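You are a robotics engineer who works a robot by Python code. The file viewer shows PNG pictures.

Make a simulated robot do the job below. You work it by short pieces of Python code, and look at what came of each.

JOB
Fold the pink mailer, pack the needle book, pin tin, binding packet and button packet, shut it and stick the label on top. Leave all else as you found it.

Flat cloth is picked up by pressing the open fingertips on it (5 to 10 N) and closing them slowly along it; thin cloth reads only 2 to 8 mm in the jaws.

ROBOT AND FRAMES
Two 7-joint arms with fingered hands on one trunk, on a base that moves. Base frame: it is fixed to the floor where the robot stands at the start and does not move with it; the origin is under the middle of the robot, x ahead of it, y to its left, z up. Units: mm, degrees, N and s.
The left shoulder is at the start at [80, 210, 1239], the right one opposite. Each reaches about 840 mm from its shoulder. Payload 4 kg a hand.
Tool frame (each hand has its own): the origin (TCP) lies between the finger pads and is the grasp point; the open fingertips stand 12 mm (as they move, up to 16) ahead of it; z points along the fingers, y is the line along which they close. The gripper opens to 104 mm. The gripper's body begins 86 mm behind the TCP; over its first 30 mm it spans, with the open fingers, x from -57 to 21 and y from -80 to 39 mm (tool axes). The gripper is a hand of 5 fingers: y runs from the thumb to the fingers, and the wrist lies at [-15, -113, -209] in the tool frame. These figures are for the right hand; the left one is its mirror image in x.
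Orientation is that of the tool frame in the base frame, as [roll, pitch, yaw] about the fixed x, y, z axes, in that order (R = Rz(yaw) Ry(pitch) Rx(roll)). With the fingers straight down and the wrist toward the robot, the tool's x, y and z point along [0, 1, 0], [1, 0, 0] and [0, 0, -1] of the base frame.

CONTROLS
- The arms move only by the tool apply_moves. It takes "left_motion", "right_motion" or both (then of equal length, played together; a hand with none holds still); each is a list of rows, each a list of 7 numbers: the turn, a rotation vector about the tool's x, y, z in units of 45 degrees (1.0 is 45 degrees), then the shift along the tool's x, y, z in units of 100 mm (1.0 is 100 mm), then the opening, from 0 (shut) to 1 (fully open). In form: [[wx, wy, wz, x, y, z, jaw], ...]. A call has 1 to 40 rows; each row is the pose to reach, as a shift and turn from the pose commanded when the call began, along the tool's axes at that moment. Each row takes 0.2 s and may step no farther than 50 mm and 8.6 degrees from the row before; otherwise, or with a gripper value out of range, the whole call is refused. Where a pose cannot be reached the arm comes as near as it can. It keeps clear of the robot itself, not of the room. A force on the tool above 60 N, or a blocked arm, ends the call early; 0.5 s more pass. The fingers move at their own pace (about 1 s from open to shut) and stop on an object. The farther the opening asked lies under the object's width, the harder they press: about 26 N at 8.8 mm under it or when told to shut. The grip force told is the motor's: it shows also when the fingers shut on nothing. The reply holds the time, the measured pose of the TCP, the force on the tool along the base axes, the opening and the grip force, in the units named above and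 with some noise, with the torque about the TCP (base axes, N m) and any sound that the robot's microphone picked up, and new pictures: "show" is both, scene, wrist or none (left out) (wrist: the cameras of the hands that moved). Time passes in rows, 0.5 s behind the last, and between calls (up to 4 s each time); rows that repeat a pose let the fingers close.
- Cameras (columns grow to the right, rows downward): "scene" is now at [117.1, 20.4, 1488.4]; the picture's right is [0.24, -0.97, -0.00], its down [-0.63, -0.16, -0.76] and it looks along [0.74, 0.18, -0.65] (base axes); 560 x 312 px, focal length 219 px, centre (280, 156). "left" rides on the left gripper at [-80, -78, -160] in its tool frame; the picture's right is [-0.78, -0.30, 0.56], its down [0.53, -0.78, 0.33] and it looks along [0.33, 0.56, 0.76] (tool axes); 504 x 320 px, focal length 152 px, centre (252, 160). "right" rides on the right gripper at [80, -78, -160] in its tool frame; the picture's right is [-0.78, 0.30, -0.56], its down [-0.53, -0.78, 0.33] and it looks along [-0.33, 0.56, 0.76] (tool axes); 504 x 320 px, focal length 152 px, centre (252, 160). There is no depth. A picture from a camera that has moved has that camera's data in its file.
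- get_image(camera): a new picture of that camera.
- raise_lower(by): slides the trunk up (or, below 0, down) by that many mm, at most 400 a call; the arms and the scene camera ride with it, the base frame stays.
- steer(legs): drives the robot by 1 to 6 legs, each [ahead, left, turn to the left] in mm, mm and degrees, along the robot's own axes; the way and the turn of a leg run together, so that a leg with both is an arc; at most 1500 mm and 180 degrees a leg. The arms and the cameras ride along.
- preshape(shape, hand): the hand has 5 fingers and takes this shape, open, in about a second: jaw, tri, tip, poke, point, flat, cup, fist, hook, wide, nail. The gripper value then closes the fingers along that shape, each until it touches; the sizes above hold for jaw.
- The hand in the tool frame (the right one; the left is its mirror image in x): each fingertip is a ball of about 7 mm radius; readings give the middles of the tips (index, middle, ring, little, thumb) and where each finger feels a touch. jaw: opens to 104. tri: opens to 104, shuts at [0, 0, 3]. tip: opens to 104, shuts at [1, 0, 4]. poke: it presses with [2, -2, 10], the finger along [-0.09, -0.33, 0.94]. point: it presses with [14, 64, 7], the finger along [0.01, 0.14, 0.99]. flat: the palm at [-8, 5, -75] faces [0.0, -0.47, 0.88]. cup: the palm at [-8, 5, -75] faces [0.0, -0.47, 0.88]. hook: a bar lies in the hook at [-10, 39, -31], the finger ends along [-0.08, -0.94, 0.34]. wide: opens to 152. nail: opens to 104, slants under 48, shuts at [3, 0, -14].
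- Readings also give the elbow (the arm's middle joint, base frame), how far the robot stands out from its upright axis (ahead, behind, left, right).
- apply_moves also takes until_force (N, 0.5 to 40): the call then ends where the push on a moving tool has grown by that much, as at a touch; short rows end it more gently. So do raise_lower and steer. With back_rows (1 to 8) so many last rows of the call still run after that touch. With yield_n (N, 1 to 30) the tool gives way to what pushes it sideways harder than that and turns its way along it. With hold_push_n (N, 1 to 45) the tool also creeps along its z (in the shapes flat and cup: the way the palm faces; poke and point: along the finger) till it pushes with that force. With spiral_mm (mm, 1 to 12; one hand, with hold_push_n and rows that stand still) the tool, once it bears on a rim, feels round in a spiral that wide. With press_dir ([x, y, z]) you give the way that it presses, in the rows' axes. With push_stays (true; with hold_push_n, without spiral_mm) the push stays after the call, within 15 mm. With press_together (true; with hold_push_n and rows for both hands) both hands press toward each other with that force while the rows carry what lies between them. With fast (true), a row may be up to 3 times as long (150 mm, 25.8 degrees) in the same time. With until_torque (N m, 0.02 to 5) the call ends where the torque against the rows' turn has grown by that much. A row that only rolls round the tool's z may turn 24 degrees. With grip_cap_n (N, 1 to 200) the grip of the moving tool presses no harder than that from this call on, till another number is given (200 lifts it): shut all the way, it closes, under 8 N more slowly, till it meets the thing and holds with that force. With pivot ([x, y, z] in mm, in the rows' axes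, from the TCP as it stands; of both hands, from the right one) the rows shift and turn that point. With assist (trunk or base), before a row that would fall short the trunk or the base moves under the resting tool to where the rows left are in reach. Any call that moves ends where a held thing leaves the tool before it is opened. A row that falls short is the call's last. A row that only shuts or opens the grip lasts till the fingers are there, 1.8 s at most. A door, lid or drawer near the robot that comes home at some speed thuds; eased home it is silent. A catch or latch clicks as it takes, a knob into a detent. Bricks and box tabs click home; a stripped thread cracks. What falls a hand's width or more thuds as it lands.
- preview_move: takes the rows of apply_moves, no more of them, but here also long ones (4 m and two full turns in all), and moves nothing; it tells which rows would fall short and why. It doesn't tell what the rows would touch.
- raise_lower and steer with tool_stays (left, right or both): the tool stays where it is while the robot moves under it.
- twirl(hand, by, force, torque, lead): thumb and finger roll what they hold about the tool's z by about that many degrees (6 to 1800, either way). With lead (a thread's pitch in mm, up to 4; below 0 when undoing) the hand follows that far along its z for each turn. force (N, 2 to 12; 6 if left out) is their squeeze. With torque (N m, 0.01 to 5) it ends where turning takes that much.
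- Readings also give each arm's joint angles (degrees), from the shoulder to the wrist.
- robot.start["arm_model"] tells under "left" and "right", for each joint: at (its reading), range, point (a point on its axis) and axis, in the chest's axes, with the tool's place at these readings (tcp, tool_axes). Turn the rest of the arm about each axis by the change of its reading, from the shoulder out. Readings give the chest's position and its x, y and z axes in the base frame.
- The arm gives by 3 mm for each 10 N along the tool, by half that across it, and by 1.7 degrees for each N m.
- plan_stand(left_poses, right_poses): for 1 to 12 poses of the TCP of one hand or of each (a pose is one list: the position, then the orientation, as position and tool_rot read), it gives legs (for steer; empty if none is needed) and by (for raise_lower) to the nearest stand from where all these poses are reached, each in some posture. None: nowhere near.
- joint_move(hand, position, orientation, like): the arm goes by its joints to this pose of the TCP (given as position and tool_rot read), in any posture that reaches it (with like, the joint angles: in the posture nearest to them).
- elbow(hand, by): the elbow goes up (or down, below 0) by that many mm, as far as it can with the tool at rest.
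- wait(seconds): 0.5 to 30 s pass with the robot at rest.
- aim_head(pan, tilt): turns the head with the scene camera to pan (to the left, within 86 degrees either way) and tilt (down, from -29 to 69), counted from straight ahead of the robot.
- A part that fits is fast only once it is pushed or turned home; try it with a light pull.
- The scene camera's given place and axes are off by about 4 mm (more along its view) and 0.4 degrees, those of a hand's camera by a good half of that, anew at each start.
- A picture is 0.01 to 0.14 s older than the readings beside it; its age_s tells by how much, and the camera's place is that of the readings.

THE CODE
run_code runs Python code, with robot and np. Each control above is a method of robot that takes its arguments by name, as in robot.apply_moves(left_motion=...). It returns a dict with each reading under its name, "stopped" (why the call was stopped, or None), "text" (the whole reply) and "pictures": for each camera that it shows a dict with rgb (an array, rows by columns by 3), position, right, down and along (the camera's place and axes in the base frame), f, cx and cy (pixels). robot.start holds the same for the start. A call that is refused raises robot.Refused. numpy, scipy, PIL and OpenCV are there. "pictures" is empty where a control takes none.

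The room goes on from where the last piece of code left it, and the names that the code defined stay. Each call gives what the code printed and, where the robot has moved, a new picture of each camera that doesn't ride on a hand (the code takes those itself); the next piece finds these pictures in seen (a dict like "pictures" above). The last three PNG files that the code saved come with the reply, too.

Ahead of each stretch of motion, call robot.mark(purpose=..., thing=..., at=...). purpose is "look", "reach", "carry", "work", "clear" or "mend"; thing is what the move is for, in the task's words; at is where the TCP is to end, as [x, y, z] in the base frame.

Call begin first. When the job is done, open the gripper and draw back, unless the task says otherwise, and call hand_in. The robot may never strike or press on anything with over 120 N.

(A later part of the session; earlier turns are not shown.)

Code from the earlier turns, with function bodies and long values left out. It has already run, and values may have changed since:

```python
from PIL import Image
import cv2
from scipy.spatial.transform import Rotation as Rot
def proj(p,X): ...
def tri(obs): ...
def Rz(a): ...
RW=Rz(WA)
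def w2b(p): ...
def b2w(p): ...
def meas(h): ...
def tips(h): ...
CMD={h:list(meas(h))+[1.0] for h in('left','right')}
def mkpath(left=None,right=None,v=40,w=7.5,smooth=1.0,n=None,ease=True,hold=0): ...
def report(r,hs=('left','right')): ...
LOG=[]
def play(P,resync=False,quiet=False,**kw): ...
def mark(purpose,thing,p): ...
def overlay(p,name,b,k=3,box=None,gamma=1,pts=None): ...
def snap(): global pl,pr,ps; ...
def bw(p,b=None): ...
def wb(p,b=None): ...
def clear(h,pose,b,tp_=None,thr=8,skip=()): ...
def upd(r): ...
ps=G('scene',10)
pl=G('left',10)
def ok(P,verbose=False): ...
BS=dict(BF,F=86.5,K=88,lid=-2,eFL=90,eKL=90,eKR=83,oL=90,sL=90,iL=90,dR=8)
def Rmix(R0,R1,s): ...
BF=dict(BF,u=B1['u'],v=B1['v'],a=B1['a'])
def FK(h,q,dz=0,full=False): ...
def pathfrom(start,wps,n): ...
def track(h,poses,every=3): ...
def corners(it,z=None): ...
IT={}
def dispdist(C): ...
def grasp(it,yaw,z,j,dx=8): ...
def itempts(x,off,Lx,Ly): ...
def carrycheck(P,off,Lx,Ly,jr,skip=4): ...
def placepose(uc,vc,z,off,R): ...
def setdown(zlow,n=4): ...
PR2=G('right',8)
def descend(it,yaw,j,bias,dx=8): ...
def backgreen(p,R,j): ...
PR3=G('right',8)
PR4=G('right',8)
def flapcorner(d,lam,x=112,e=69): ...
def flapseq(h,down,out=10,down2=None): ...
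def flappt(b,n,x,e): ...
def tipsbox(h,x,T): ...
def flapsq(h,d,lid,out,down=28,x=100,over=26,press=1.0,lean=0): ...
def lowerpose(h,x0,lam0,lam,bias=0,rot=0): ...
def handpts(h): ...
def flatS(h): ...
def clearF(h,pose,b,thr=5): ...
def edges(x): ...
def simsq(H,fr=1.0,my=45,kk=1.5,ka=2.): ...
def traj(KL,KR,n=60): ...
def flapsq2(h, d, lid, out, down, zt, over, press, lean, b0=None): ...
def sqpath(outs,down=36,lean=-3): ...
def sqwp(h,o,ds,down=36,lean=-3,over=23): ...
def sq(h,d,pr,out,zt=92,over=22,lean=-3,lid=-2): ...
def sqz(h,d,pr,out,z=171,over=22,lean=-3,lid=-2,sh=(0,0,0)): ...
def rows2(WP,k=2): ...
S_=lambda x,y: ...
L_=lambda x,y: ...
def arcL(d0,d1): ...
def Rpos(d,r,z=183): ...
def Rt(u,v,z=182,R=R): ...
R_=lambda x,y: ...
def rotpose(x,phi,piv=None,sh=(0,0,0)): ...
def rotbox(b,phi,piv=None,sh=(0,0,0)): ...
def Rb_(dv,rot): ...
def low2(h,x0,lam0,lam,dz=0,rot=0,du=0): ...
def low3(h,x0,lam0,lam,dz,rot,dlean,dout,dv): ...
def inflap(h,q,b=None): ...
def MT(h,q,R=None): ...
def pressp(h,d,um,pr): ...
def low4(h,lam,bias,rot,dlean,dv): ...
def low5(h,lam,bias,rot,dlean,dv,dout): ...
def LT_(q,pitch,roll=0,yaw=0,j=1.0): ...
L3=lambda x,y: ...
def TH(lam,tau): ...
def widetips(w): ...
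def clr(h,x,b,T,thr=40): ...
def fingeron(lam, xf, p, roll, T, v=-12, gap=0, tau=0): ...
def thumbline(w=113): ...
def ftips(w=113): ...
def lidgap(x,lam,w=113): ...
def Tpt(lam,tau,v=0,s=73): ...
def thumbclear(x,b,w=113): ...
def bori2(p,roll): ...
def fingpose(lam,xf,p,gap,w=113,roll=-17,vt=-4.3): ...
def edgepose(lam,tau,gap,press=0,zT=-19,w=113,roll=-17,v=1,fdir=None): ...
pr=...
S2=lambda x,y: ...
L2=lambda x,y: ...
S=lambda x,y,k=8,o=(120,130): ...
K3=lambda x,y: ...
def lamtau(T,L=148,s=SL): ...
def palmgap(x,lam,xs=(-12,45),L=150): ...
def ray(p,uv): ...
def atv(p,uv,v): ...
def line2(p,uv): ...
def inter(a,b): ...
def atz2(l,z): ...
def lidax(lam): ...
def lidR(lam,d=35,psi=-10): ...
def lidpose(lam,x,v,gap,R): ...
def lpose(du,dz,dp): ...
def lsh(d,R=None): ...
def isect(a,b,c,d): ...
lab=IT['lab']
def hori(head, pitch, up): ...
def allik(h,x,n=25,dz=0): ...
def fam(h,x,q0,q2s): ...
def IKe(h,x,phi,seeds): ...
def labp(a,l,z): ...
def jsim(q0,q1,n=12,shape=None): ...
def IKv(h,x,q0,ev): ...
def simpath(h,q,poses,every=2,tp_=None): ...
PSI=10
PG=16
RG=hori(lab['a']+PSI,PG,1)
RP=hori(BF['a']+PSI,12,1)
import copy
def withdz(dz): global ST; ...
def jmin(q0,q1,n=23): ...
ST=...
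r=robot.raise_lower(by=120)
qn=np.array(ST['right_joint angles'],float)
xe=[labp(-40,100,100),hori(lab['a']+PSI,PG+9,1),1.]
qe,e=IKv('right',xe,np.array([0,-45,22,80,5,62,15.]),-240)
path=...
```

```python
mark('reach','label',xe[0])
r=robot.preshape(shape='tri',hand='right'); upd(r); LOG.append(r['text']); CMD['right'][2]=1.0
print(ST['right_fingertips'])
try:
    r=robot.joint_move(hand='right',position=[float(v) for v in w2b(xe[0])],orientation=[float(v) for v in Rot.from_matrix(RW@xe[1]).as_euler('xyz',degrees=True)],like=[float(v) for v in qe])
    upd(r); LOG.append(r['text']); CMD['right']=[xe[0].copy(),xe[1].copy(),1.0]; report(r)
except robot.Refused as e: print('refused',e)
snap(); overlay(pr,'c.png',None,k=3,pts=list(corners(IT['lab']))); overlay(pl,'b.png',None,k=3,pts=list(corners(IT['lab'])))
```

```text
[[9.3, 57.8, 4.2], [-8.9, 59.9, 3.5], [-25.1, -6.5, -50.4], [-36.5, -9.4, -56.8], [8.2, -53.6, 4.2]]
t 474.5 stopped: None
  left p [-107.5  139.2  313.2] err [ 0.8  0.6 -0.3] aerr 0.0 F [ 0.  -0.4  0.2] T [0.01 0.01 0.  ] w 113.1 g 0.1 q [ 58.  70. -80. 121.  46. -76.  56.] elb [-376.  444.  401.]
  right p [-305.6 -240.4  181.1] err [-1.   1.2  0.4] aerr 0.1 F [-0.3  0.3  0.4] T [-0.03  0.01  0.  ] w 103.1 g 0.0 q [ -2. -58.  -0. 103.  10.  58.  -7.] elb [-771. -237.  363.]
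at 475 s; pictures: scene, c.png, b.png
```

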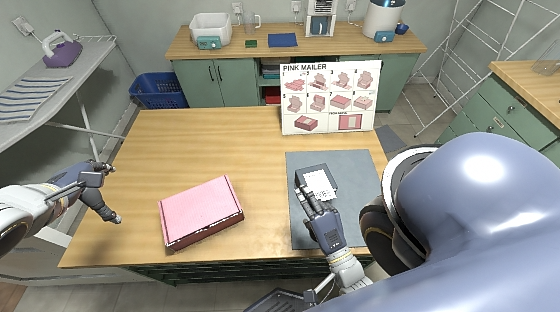

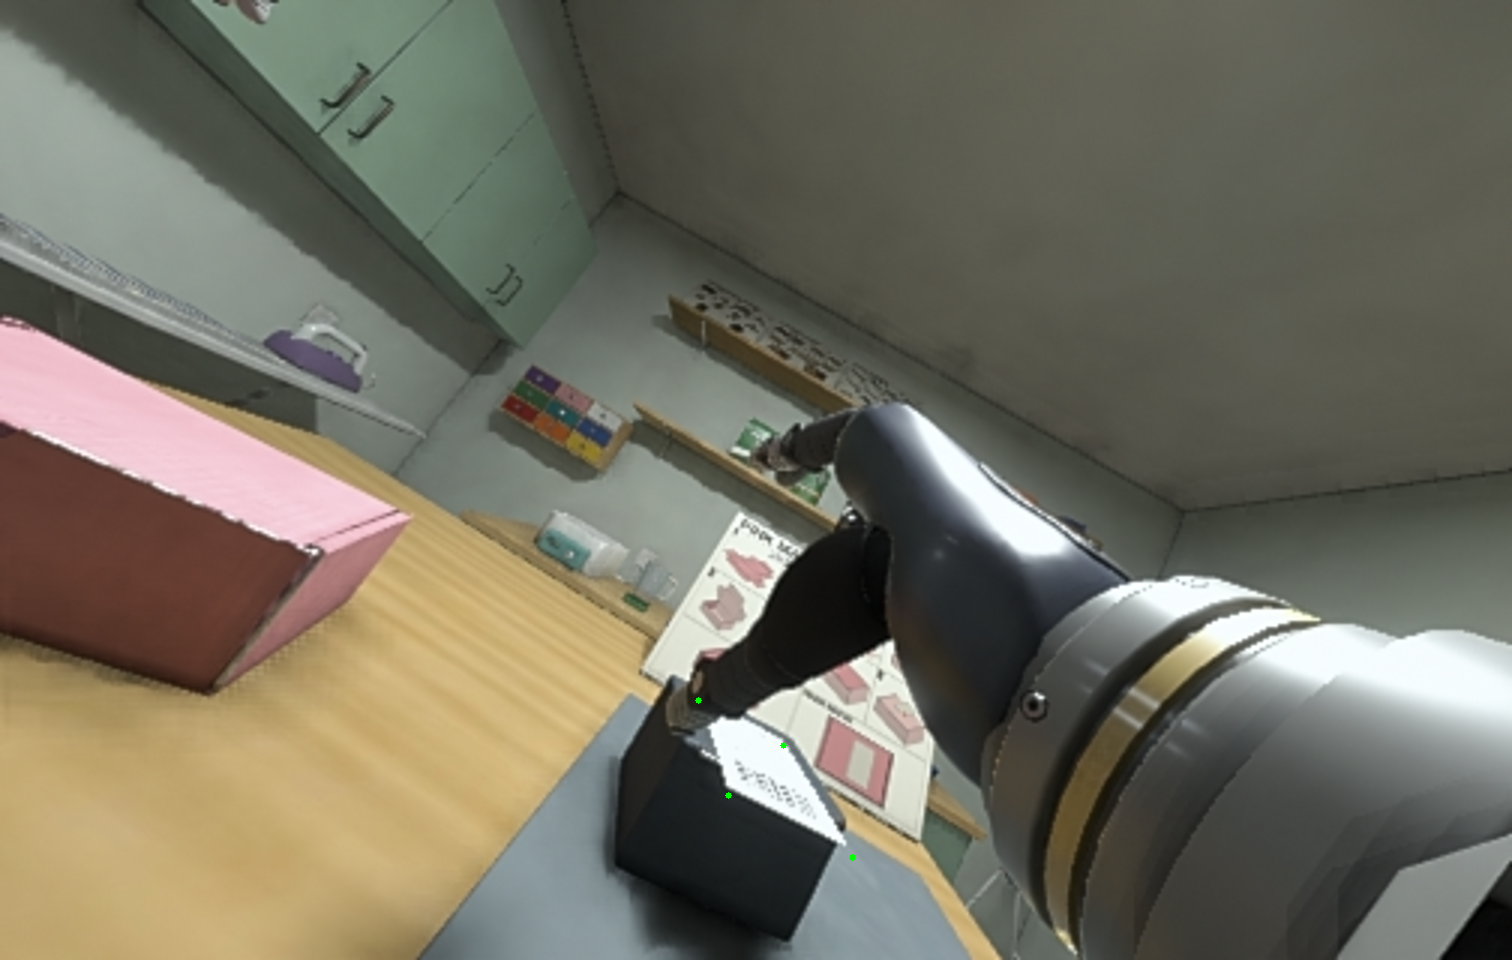

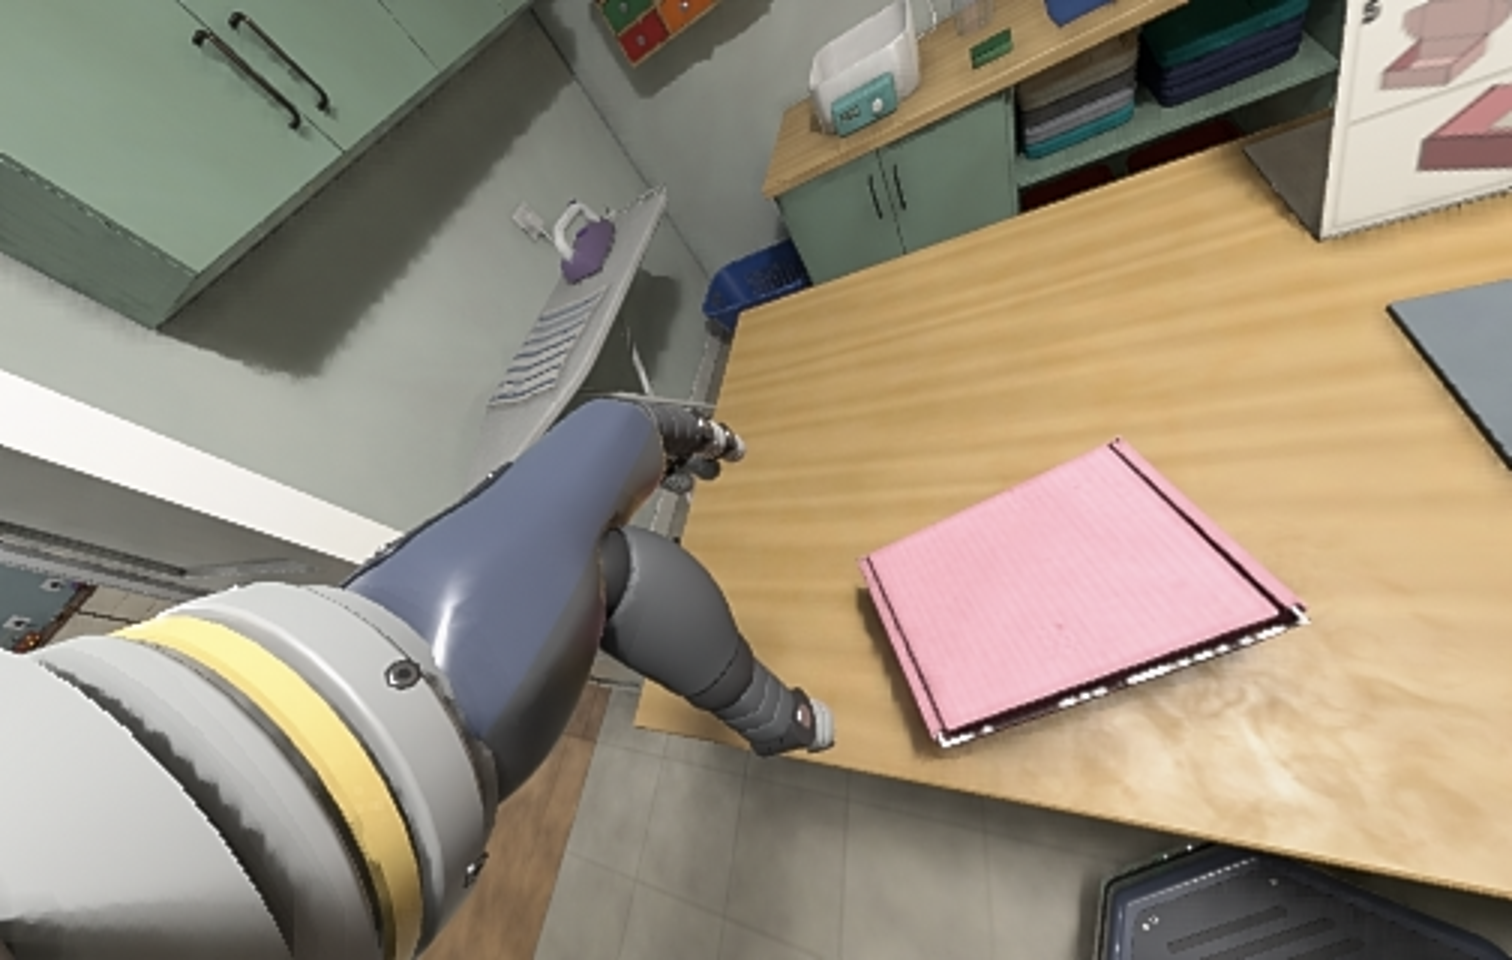

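```python
PR5=pr
cs=corners(IT['lab'])
tiles=[]
for nm,p in (('PR2',PR2),('PR3',PR3),('PR4',PR4),('PR5',PR5)):
    row=[]
    for i in range(4):
        c=proj(p,w2b(cs[i])); x0=int(np.clip(c[0]-15,0,504-30)); y0=int(np.clip(c[1]-15,0,320-30))
        im=overlay(p,None,None,k=12,box=(x0,y0,x0+30,y0+30),pts=[cs[i]]); cv2.putText(im,f'{nm} c{i} ({x0},{y0})',(60,350),0,.6,(255,0,0),2); row.append(im)
    tiles.append(np.hstack(row))
Image.fromarray(np.vstack(tiles)).save('a.png')
```

```text
at 475 s; pictures: a.png
```

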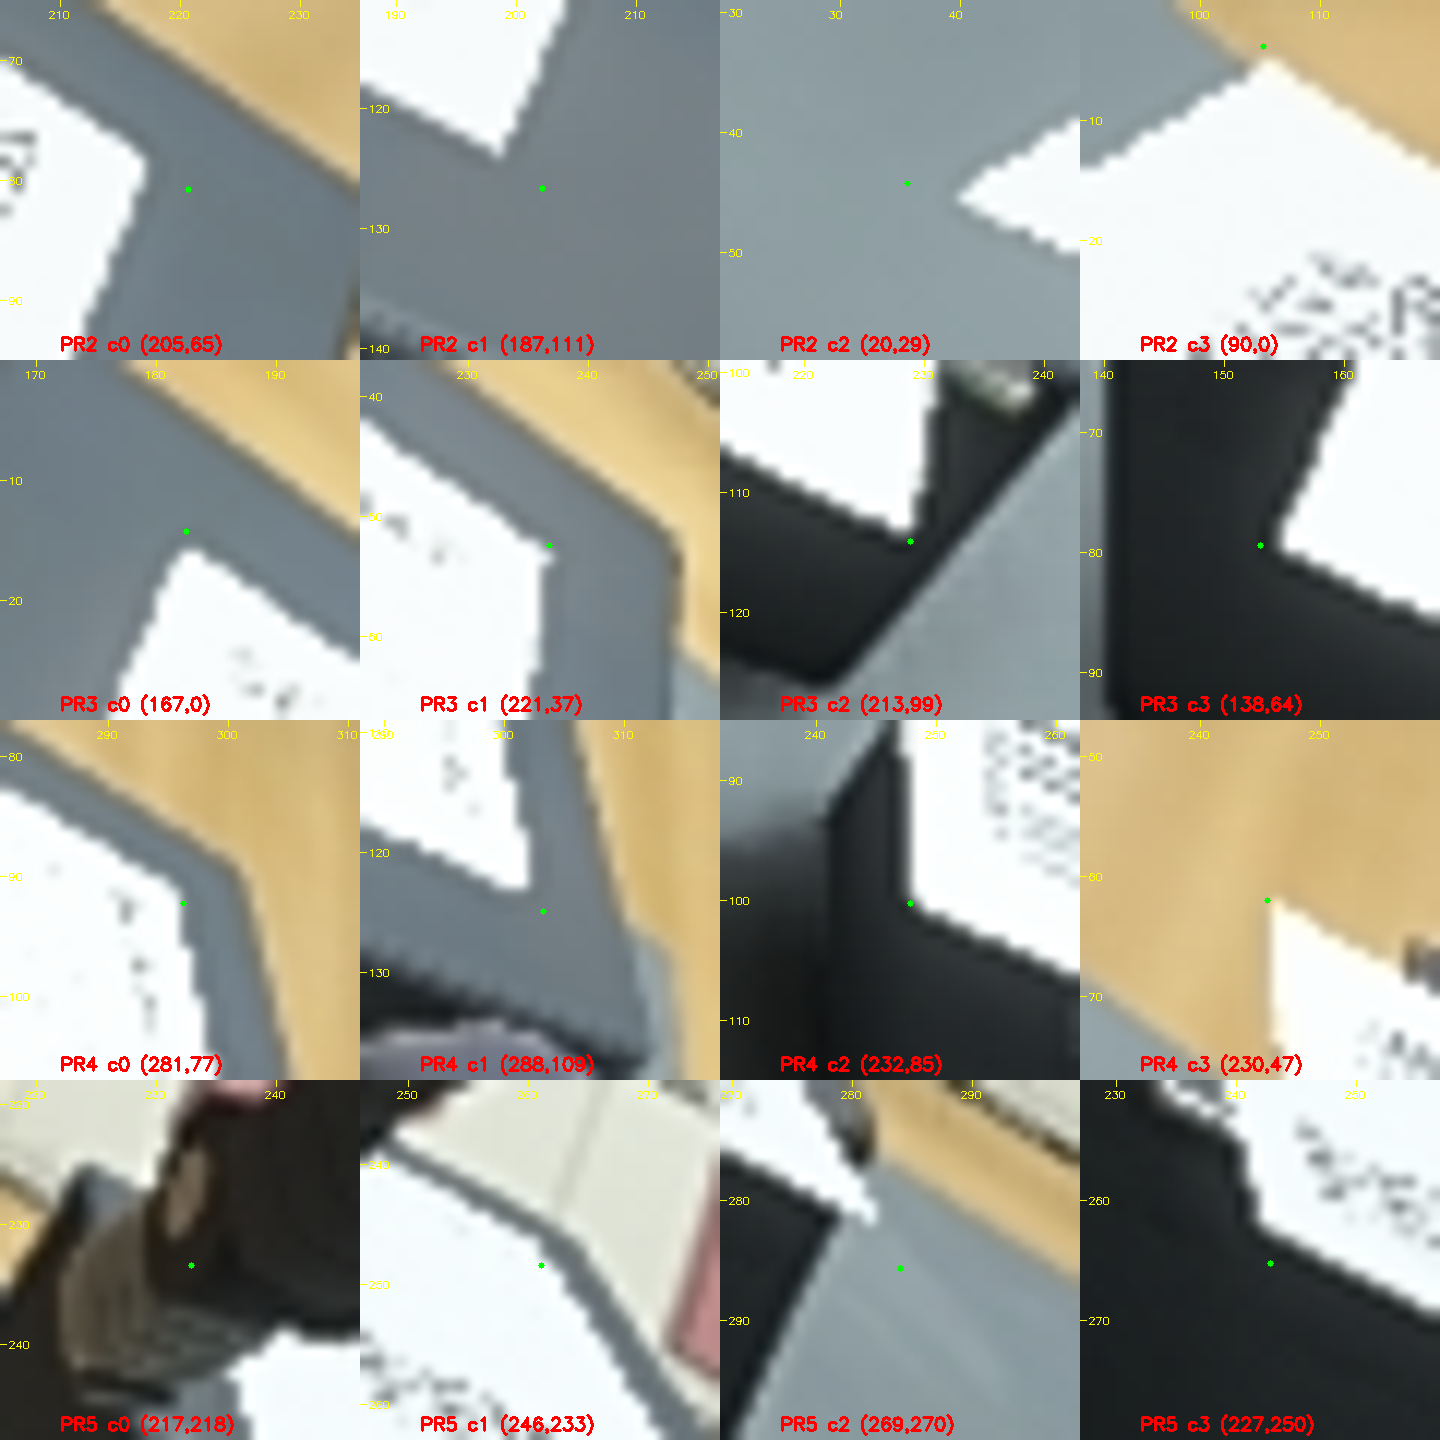

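```python
def ray(p,u,v):
    d=np.array(p['along'])+np.array(p['right'])*(u-p['cx'])/p['f']+np.array(p['down'])*(v-p['cy'])/p['f']; return np.array(p['position'],float),d/np.linalg.norm(d)
def rayb(p,uv):
    o,d=ray(p,*uv); a=wb(b2w(o),BF); return a,wb(b2w(o+d),BF)-a
O=[[(PR2,217.3,78.2),(PR3,182.4,15.3),(PR4,296.0,90.8)],
   [(PR2,198.7,124.2),(PR3,236.8,53),(PR4,302.2,123.4),(PR5,261.5,247.8)],
   [(PR2,39.3,45.4),(PR3,229,114.2),(PR4,247.8,100.3),(PR5,282.5,282)],
   [(PR2,105.6,4.7),(PR3,154.2,79.9),(PR4,245.8,61.7),(PR5,241.6,261.8)]]
Cn=[]
for o in O:
    X_,res=tri(o); Cn.append(b2w(X_)); print(b2w(X_).round(1),[r.tolist() for r in res])
Cn=np.array(Cn); print([round(float(np.linalg.norm(Cn[i]-Cn[(i+1)%4])),1) for i in range(4)])
ax=(Cn[0]+Cn[1]-Cn[2]-Cn[3])/2; print(np.degrees(np.arctan2(ax[1],ax[0])),ax,(Cn[2]+Cn[3])/2)
```

```text
[-174.1 -344.7   82.7] [[0.4, -0.4], [0.4, -0.2], [-0.5, 0.2]]
[-194.8 -417.8   82.2] [[0.5, -0.7], [-0.2, -0.2], [0.3, 0.1], [0.2, 0.7]]
[-304.  -385.6   81.2] [[-0.2, -0.9], [-0.5, -1.5], [1.0, -0.3], [0.8, 2.6]]
[-282.5 -311.2   81.2] [[1.3, -0.8], [-1.6, -1.9], [0.5, 0.1], [0.9, 2.6]]
[75.9, 113.9, 77.5, 113.5]
-16.814955373775195 [108.80441187 -32.88098013   1.2789995 ] [-293.24828102 -348.36577875   81.15858868]
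at 475 s; pictures: none, as the robot has not moved
```

```python
NE=np.array([-293.2,-348.4,82.5]); RL=Rz(-16.8)
def labp(a,l,z): return NE+RL@np.array([a,l,z])
PSI=6; PG=17; RG=hori(-16.8+PSI,PG,1)
wp=[[labp(-34,40,45),Rmix(xe[1],RG,.65),.55],[labp(-26,3,7),RG,.36],[labp(-17,1,1),RG,.34]]
P=mkpath(right=wp,v=28,w=6,smooth=.8); print(len(P['right']))
for x in P['right']+[[labp(10,0,0),RG,.34]]: print(x[0].round(),round(x[2],2),clear('right',x,BS,None,22))
track('right',P['right']+[[labp(10,0,0),RG,.34]])
mark('reach','label',labp(10,0,0))
if ok(P):
    r=play(P); print(ST['right_fingertips']); print([(RL.T@(t-NE)).round(1).tolist() for t in tips('right')])
    snap(); overlay(pr,'c.png',None,k=7,box=(170,110,370,290),pts=[labp(0,38,0),labp(0,-38,0),labp(0,0,0)]+list(tips('right'))); overlay(ps,'a.png',None,k=7,box=(270,150,420,300))
```

```text
7
[-306. -250.  173.] 0.94 {}
[-309. -267.  158.] 0.81 {}
[-312. -285.  141.] 0.66 {}
[-314. -304.  124.] 0.54 {}
[-316. -322.  106.] 0.44 {}
[-315. -337.   90.] 0.37 {'thumbtip>disp': 16}
[-309. -343.   84.] 0.34 {'indextip>disp': 17, 'middletip>disp': 17, 'ringtip>disp': 19, 'thumbtip>disp': 9}
[-284. -351.   82.] 0.34 {'wrist>table': 11, 'indextip>disp': 16, 'middletip>disp': 16, 'ringtip>disp': 18, 'thumb>disp': 4, 'thumbtip>disp': -9}
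   0 [ -3. -56.   2. 100.  10.  59.  -6.] 0.0 elb [-767. -240.  356.]
   3 [ -7. -47.  10.  82.  12.  71.   0.] 0.0 elb [-739. -251.  318.]
   6 [-11. -38.  17.  66.  12.  79.   5.] 0.0 elb [-705. -262.  283.]
   7 [-14. -35.  20.  66.  12.  76.   5.] 0.0 elb [-691. -265.  273.]
t 476.4 stopped: None
  left p [-107.3  138.9  313.2] err [ 1.1  0.3 -0.3] aerr 0.0 F [ 0.2 -0.5 -0.2] T [-0.04 -0.01 -0.01] w 113.1 g 0.0 q [ 58.  70. -80. 121.  46. -76.  56.] elb [-376.  444.  401.]
  right p [-310.1 -342.4   82.2] err [-0.9  0.2 -1.3] aerr 0.1 F [0.1 0.6 0.7] T [-0.02 -0.02  0.01] w 32.7 g 0.1 q [-11. -38.  17.  66.  12.  80.   5.] elb [-704. -261.  285.]
  > right joints allow a turn about the tool's z of: [110.0, -130.0]
[[7.7, 22.0, 3.4], [-9.0, 22.2, 3.3], [-24.8, -7.1, -57.6], [-36.2, -8.2, -63.1], [0.8, -19.8, 2.1]]
[[-9.1, 9.5, 19.8], [-7.4, -7.1, 19.9], [-72.1, -29.9, 9.7], [-76.4, -41.8, 10.2], [-21.8, 1.3, -19.8]]
at 476 s; pictures: scene, c.png, a.png
```

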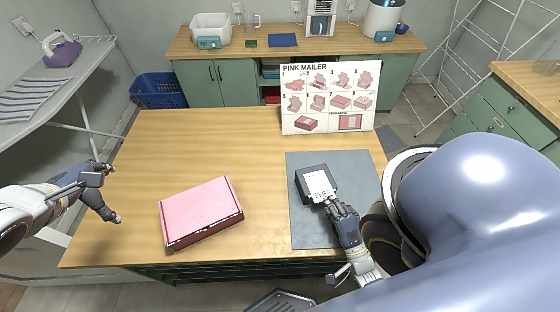

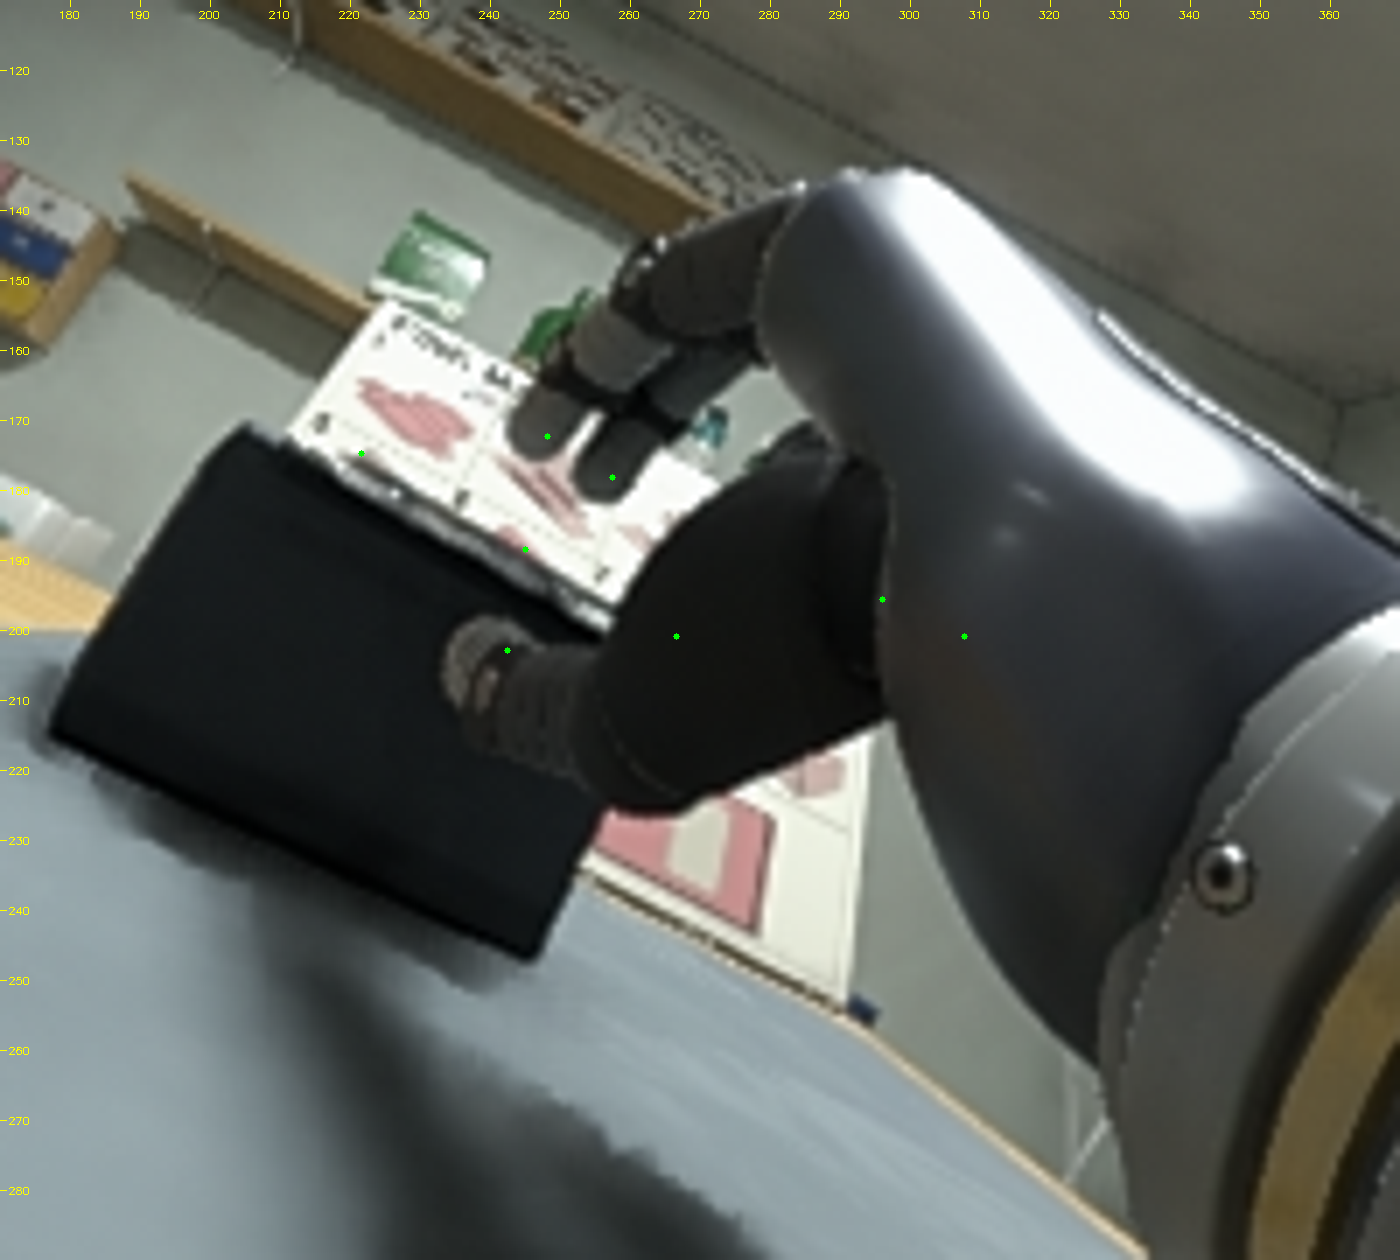

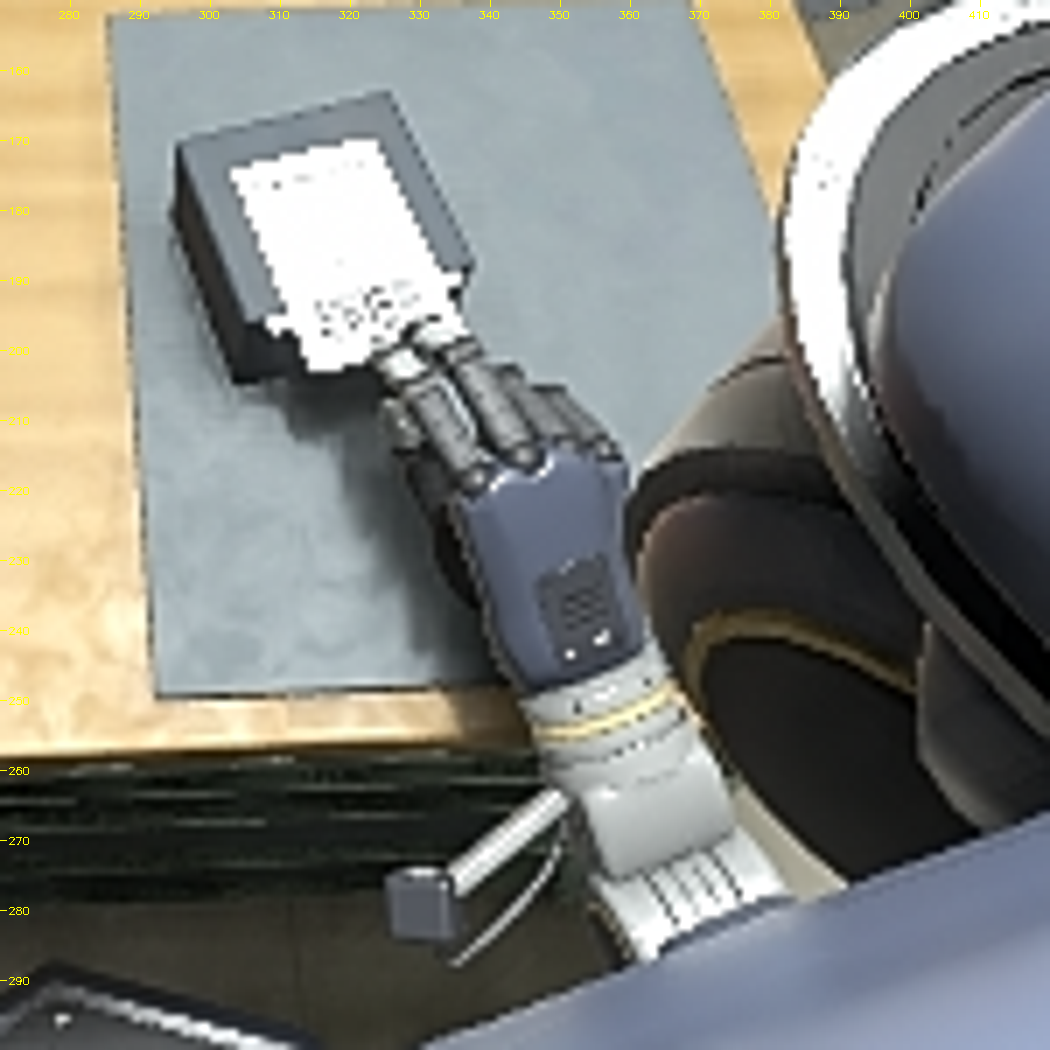

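```python
wp=[[labp(10,0,0.5),RG,.26]]
P=mkpath(right=wp,v=7,w=6)
if ok(P):
    r=play(P,until_force=4); print([(RL.T@(t-NE)).round(1).tolist() for t in tips('right')])
    snap(); overlay(pr,'c.png',None,k=9,box=(170,120,320,250),pts=[labp(0,38,-1),labp(0,-38,-1),labp(0,0,-1)]); overlay(ps,'a.png',None,k=7,box=(270,150,420,300))
    overlay(PR5,'b.png',None,k=14,box=(205,160,295,230))
```

```text
t 478.1 stopped: None
  left p [-107.3  138.9  313.2] err [ 1.1  0.3 -0.3] aerr 0.0 F [0.5 0.2 0.6] T [-0.03 -0.02  0.02] w 113.1 g 0.0 q [ 58.  70. -80. 121.  46. -76.  56.] elb [-376.  444.  401.]
  right p [-283.3 -350.5   83.1] err [0.3 0.7 0.1] aerr 0.1 F [ 0.3 -0.3 -0.2] T [0.01 0.02 0.03] w 26.7 g 0.1 q [-13. -35.  20.  66.  11.  76.   6.] elb [-691. -263.  274.]
  > right joints allow a turn about the tool's z of: [110.0, -130.0]
[[18.4, 9.1, 19.0], [21.3, -7.9, 19.5], [-41.3, -28.7, 9.8], [-47.8, -41.5, 9.5], [6.4, 0.4, -20.9]]
at 478 s; pictures: scene, c.png, a.png, b.png
```

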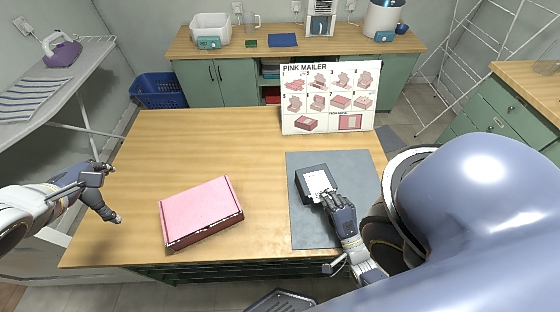

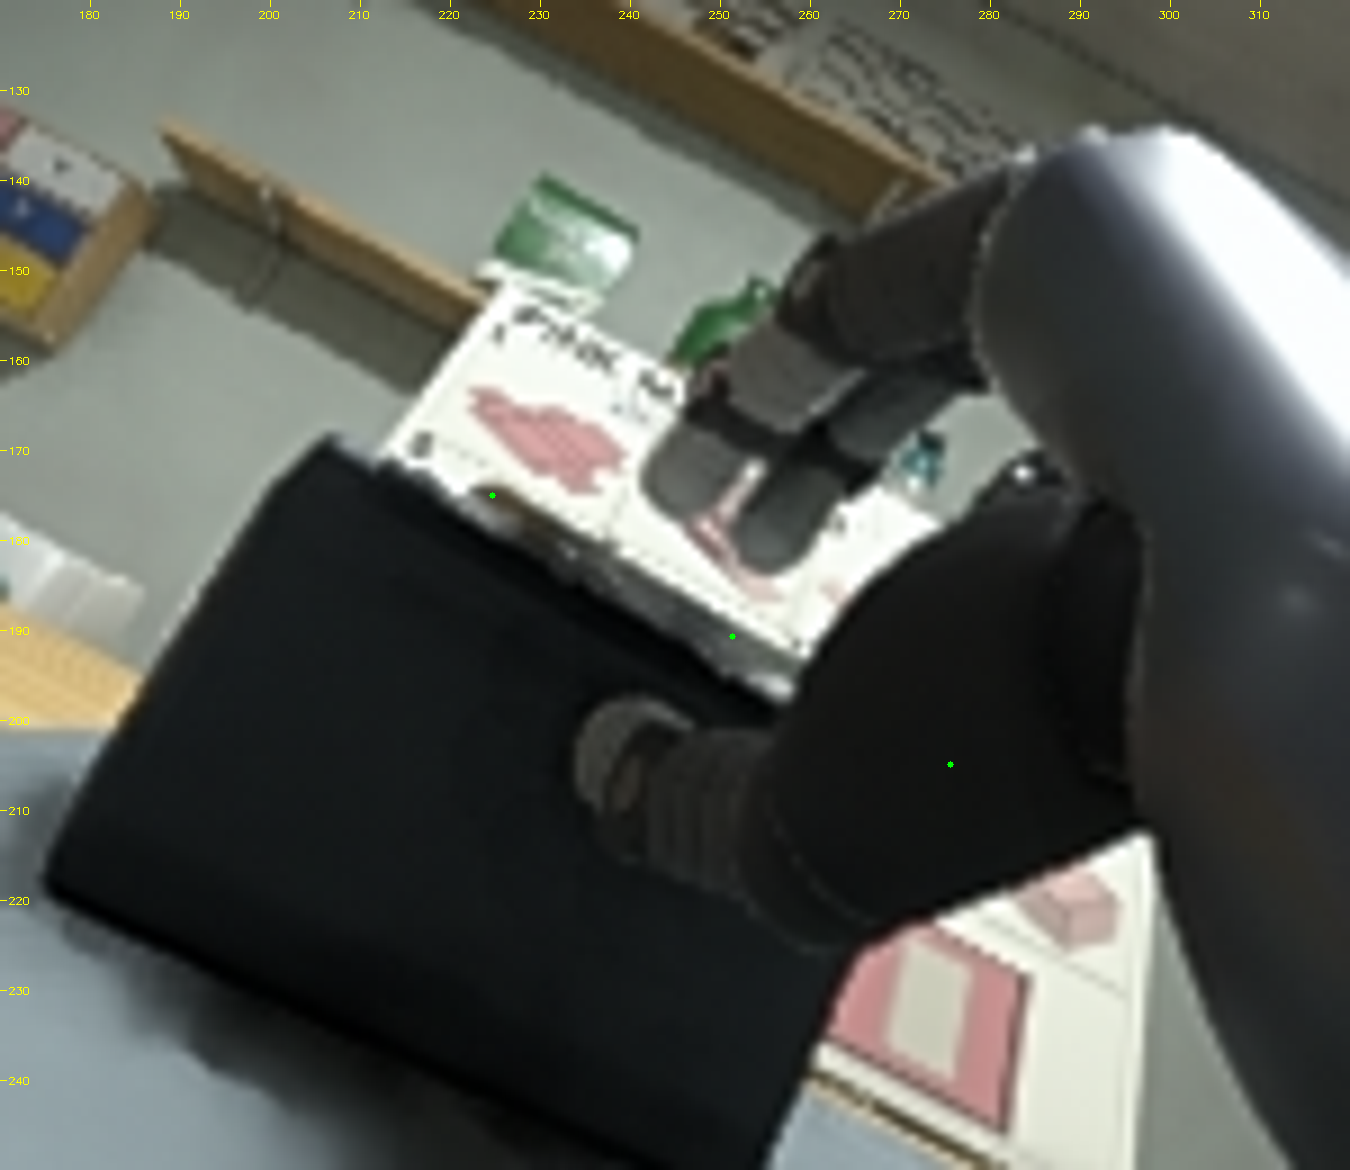

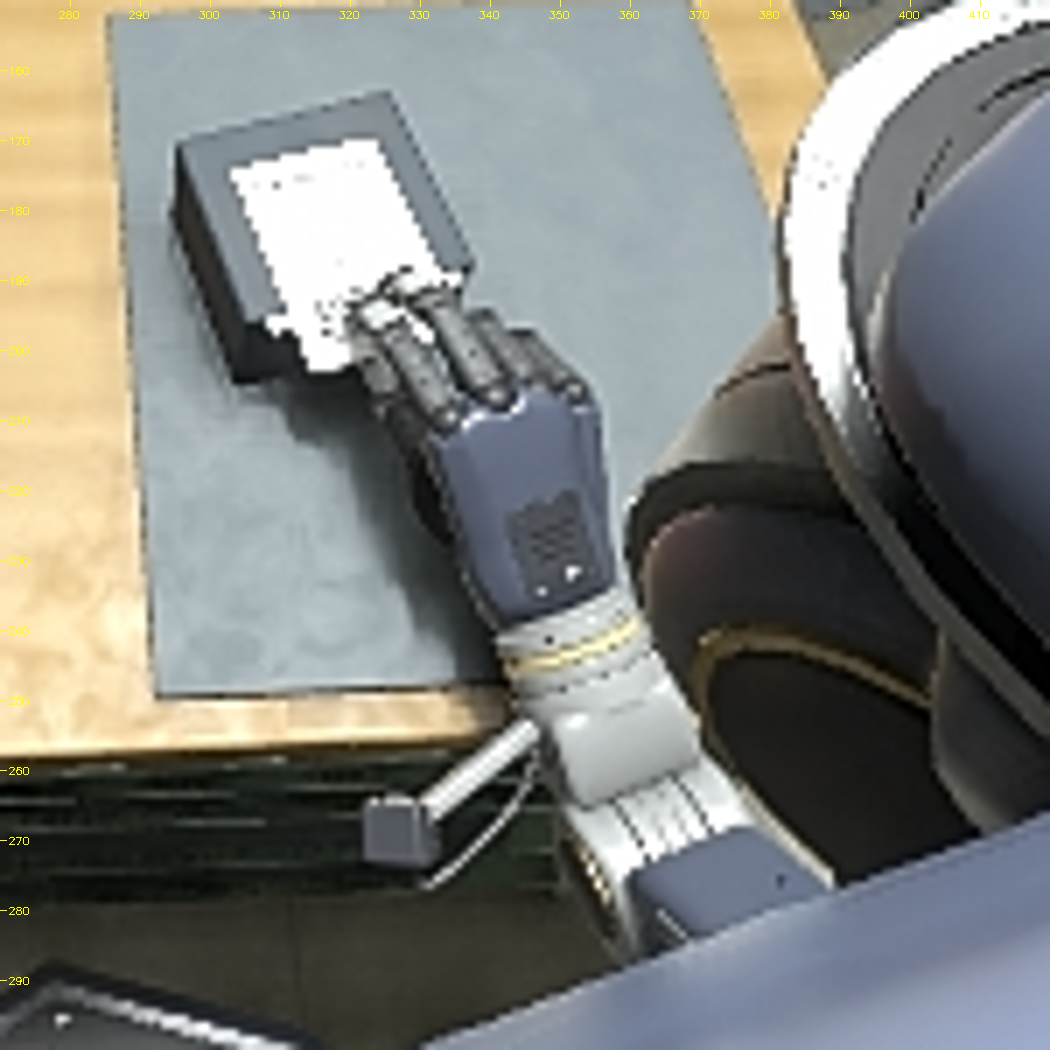

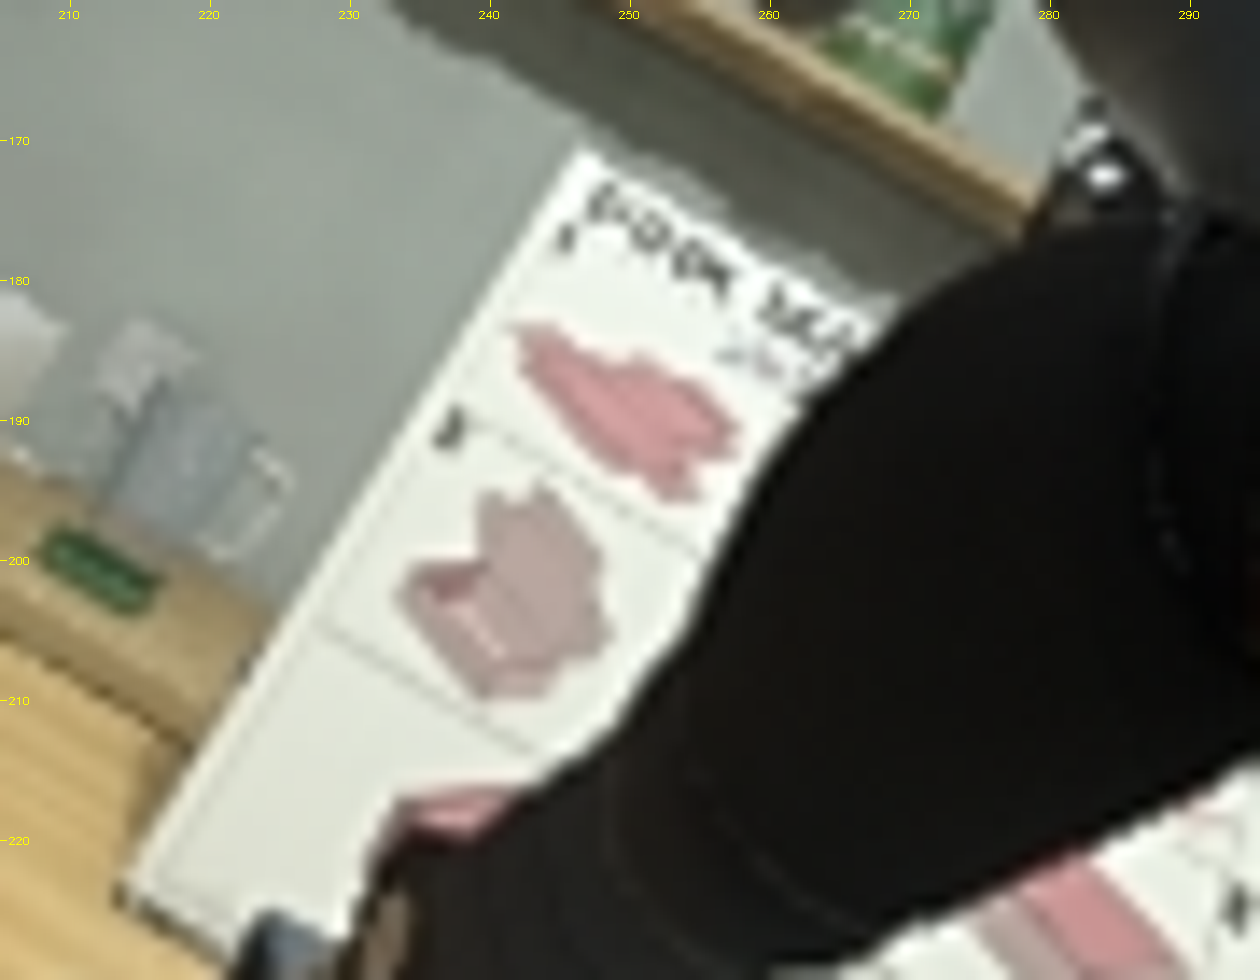

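```python
x=CMD['right']
mark('work','pinch the label',x[0])
r=play({'right':[[x[0],x[1],0.0]]},grip_cap_n=10)
print(ST['right_fingertips']); print([(RL.T@(t-NE)).round(1).tolist() for t in tips('right')])
snap(); overlay(pr,'c.png',None,k=9,box=(170,120,320,250),pts=[labp(0,38,-1),labp(0,-38,-1),labp(0,0,-1)]); overlay(ps,'a.png',None,k=7,box=(270,150,420,300))
```

```text
t 479.6 stopped: None
  left p [-107.2  138.9  313.1] err [ 1.2  0.3 -0.4] aerr 0.0 F [-1.3 -0.5 -0.6] T [0.04 0.   0.04] w 113.1 g 0.0 q [ 58.  70. -80. 121.  46. -76.  56.] elb [-376.  444.  401.]
  right p [-282.8 -350.4   83.9] err [0.9 0.9 0.9] aerr 0.1 F [ 1.3 -0.   3.3] T [ 0.04 -0.05  0.02] w 0.1 g 9.9 q [-13. -35.  20.  66.  11.  76.   6.] elb [-691. -263.  274.]
  > left_mean force: [0.02, -0.08, -0.02]
  > right_mean force: [0.15, -0.06, 1.11]
  > right_touch: [[10.0, 2.0, 6.1], [-10.0, 2.3, 4.9], -, -, [-0.1, -1.1, 0.5]]
  > right joints allow a turn about the tool's z of: [110.0, -130.0]
[[9.5, 6.4, 4.8], [-9.2, 7.4, 3.5], [-25.3, -7.5, -57.3], [-35.4, -7.4, -63.1], [0.2, -6.9, 2.5]]
[[16.0, 11.2, 6.1], [17.0, -7.5, 7.4], [-43.5, -30.0, 10.9], [-47.9, -40.6, 12.7], [10.9, 1.4, -5.9]]
at 480 s; pictures: scene, c.png, a.png
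```

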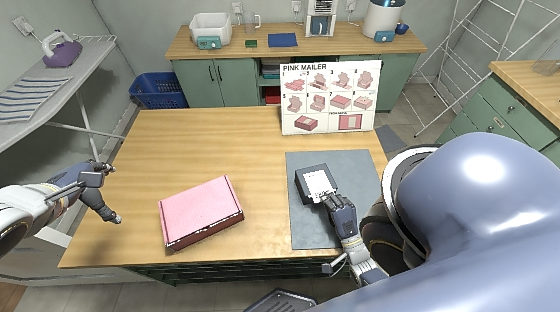

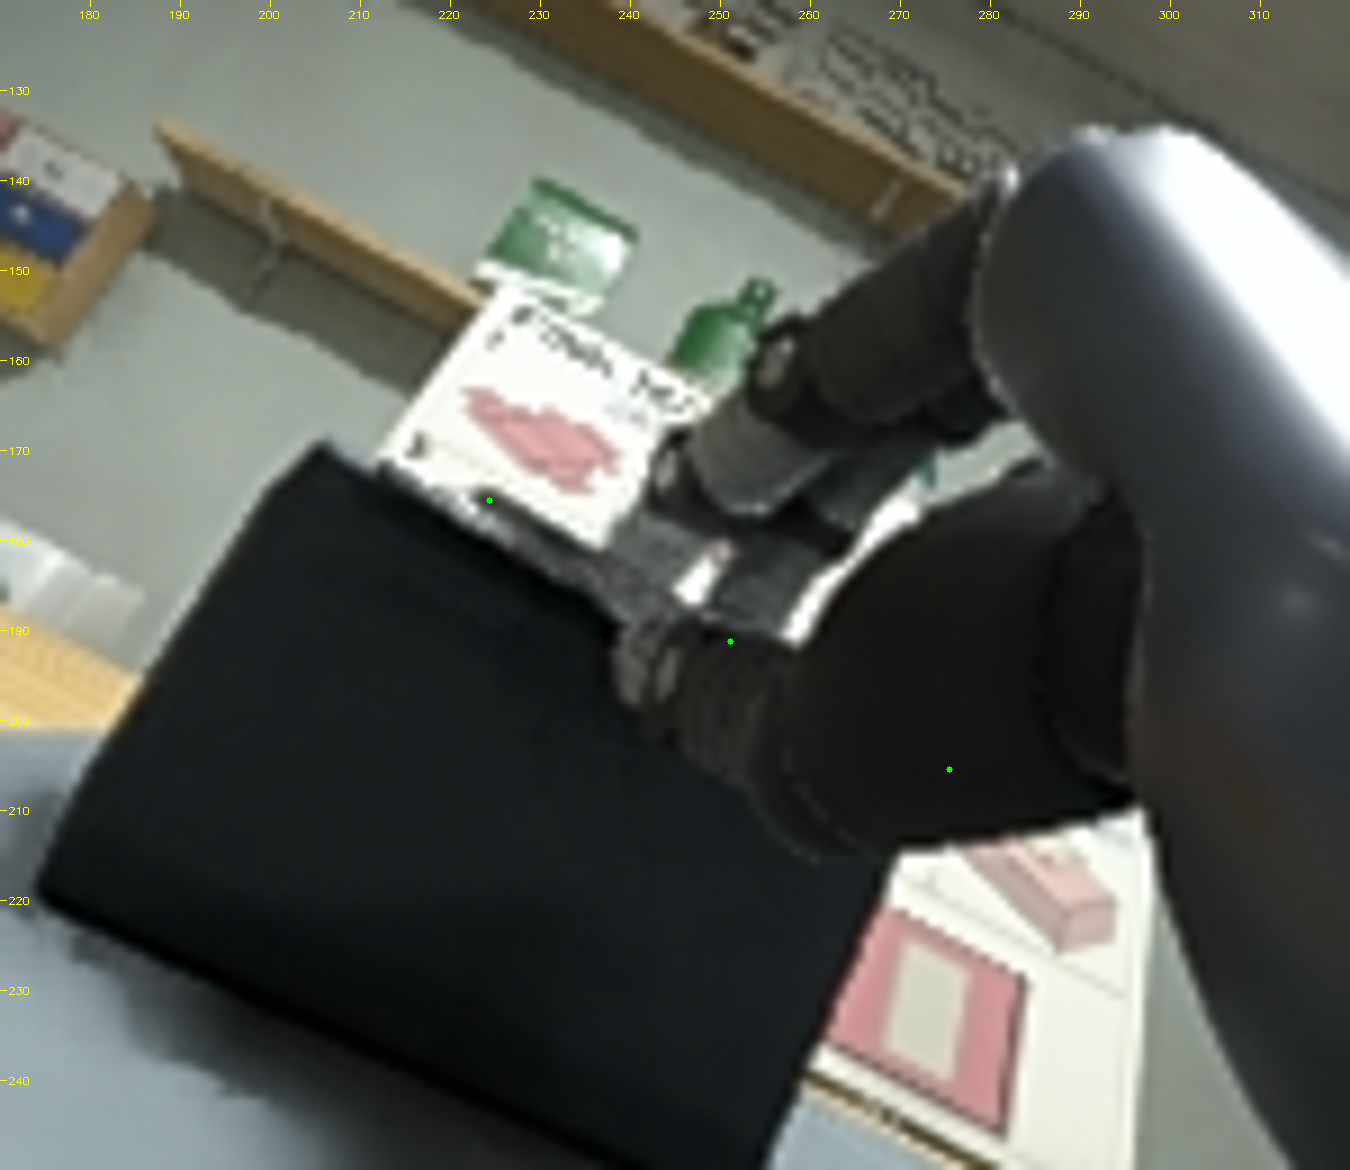

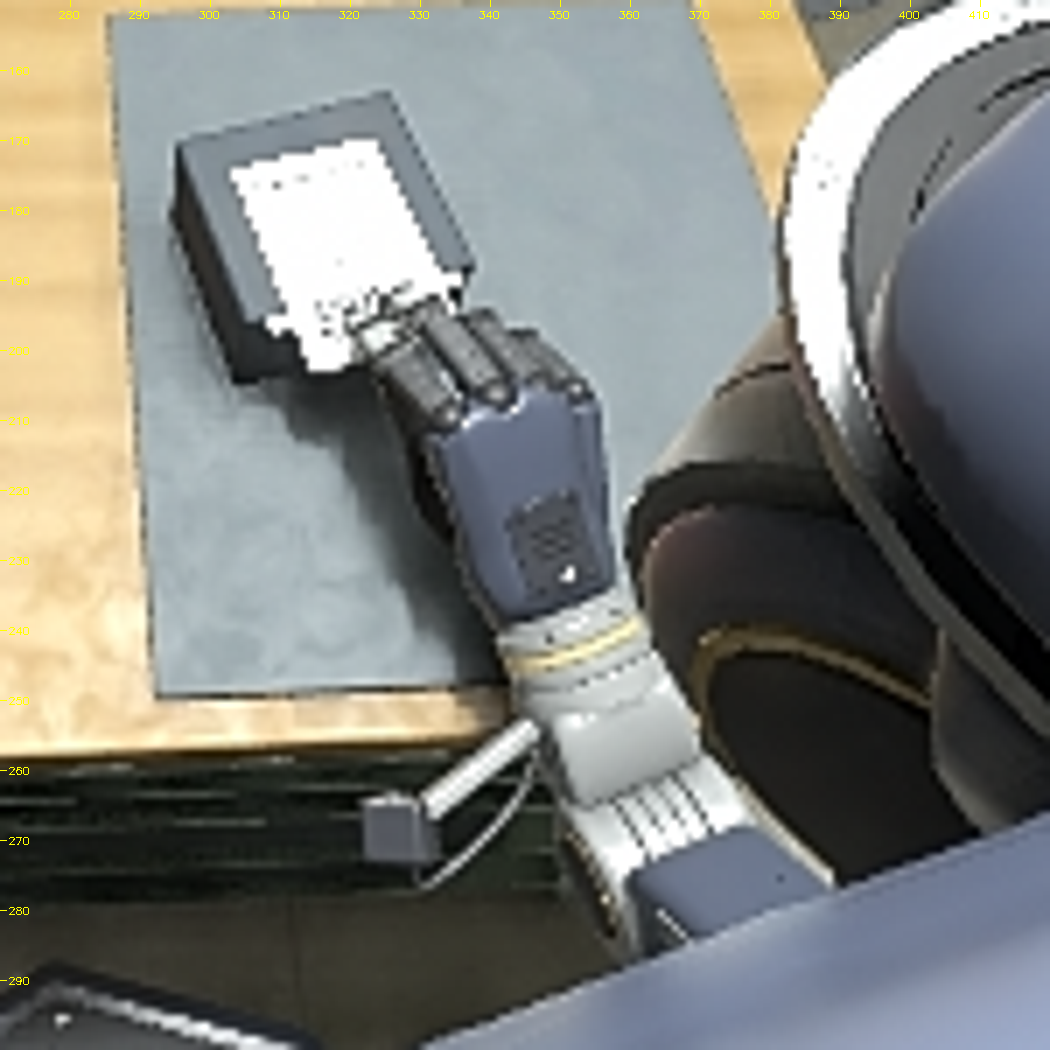

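```python
wp=[[labp(2,0,8),RG,0.],[labp(-8,0,28),RG,0.]]
P=mkpath(right=wp,v=5,w=6,smooth=.7); print(len(P['right']))
mark('work','peel the label off the dispenser',wp[-1][0])
if ok(P):
    r=play(P,until_force=9); print([(RL.T@(t-NE)).round(1).tolist() for t in tips('right')])
    snap(); overlay(pr,'c.png',None,k=8,box=(170,120,330,260)); overlay(ps,'a.png',None,k=7,box=(270,150,420,300))
```

```text
8
t 480.9 stopped: stopped in row 4 (right hand): the force on the tool changed by as much as was asked; the commanded pose now lies on the row's line, as far along as the tool got
  left p [-107.9  138.9  313.4] err [ 0.5  0.2 -0.1] aerr 0.0 F [-0.4  0.4 -0.5] T [0.03 0.   0.01] w 113.1 g 0.1 q [ 58.  70. -80. 121.  46. -76.  56.] elb [-376.  444.  401.]
  right p [-288.5 -348.8   89.7] err [-1.2  0.1  0.5] aerr 0.0 F [-3.9 -0.2  2.2] T [ 0.06 -0.01 -0.01] w 0.1 g 10.3 q [-12. -37.  19.  68.  11.  76.   6.] elb [-696. -262.  276.]
  > right_touch: [[8.8, -0.3, 5.1], [-9.3, 0.5, 4.0], -, -, [-0.5, -1.4, 0.2]]
  > right joints allow a turn about the tool's z of: [100.0, -130.0]
  > stopped in row 4 (right hand): the force on the tool changed by as much as was asked; the commanded pose now lies on the row's line, as far along as the tool got
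[[8.2, 10.4, 11.1], [9.8, -7.2, 10.5], [-55.7, -30.3, 21.4], [-60.6, -42.6, 21.9], [4.8, 0.8, 0.9]]
at 481 s; pictures: scene, c.png, a.png
```

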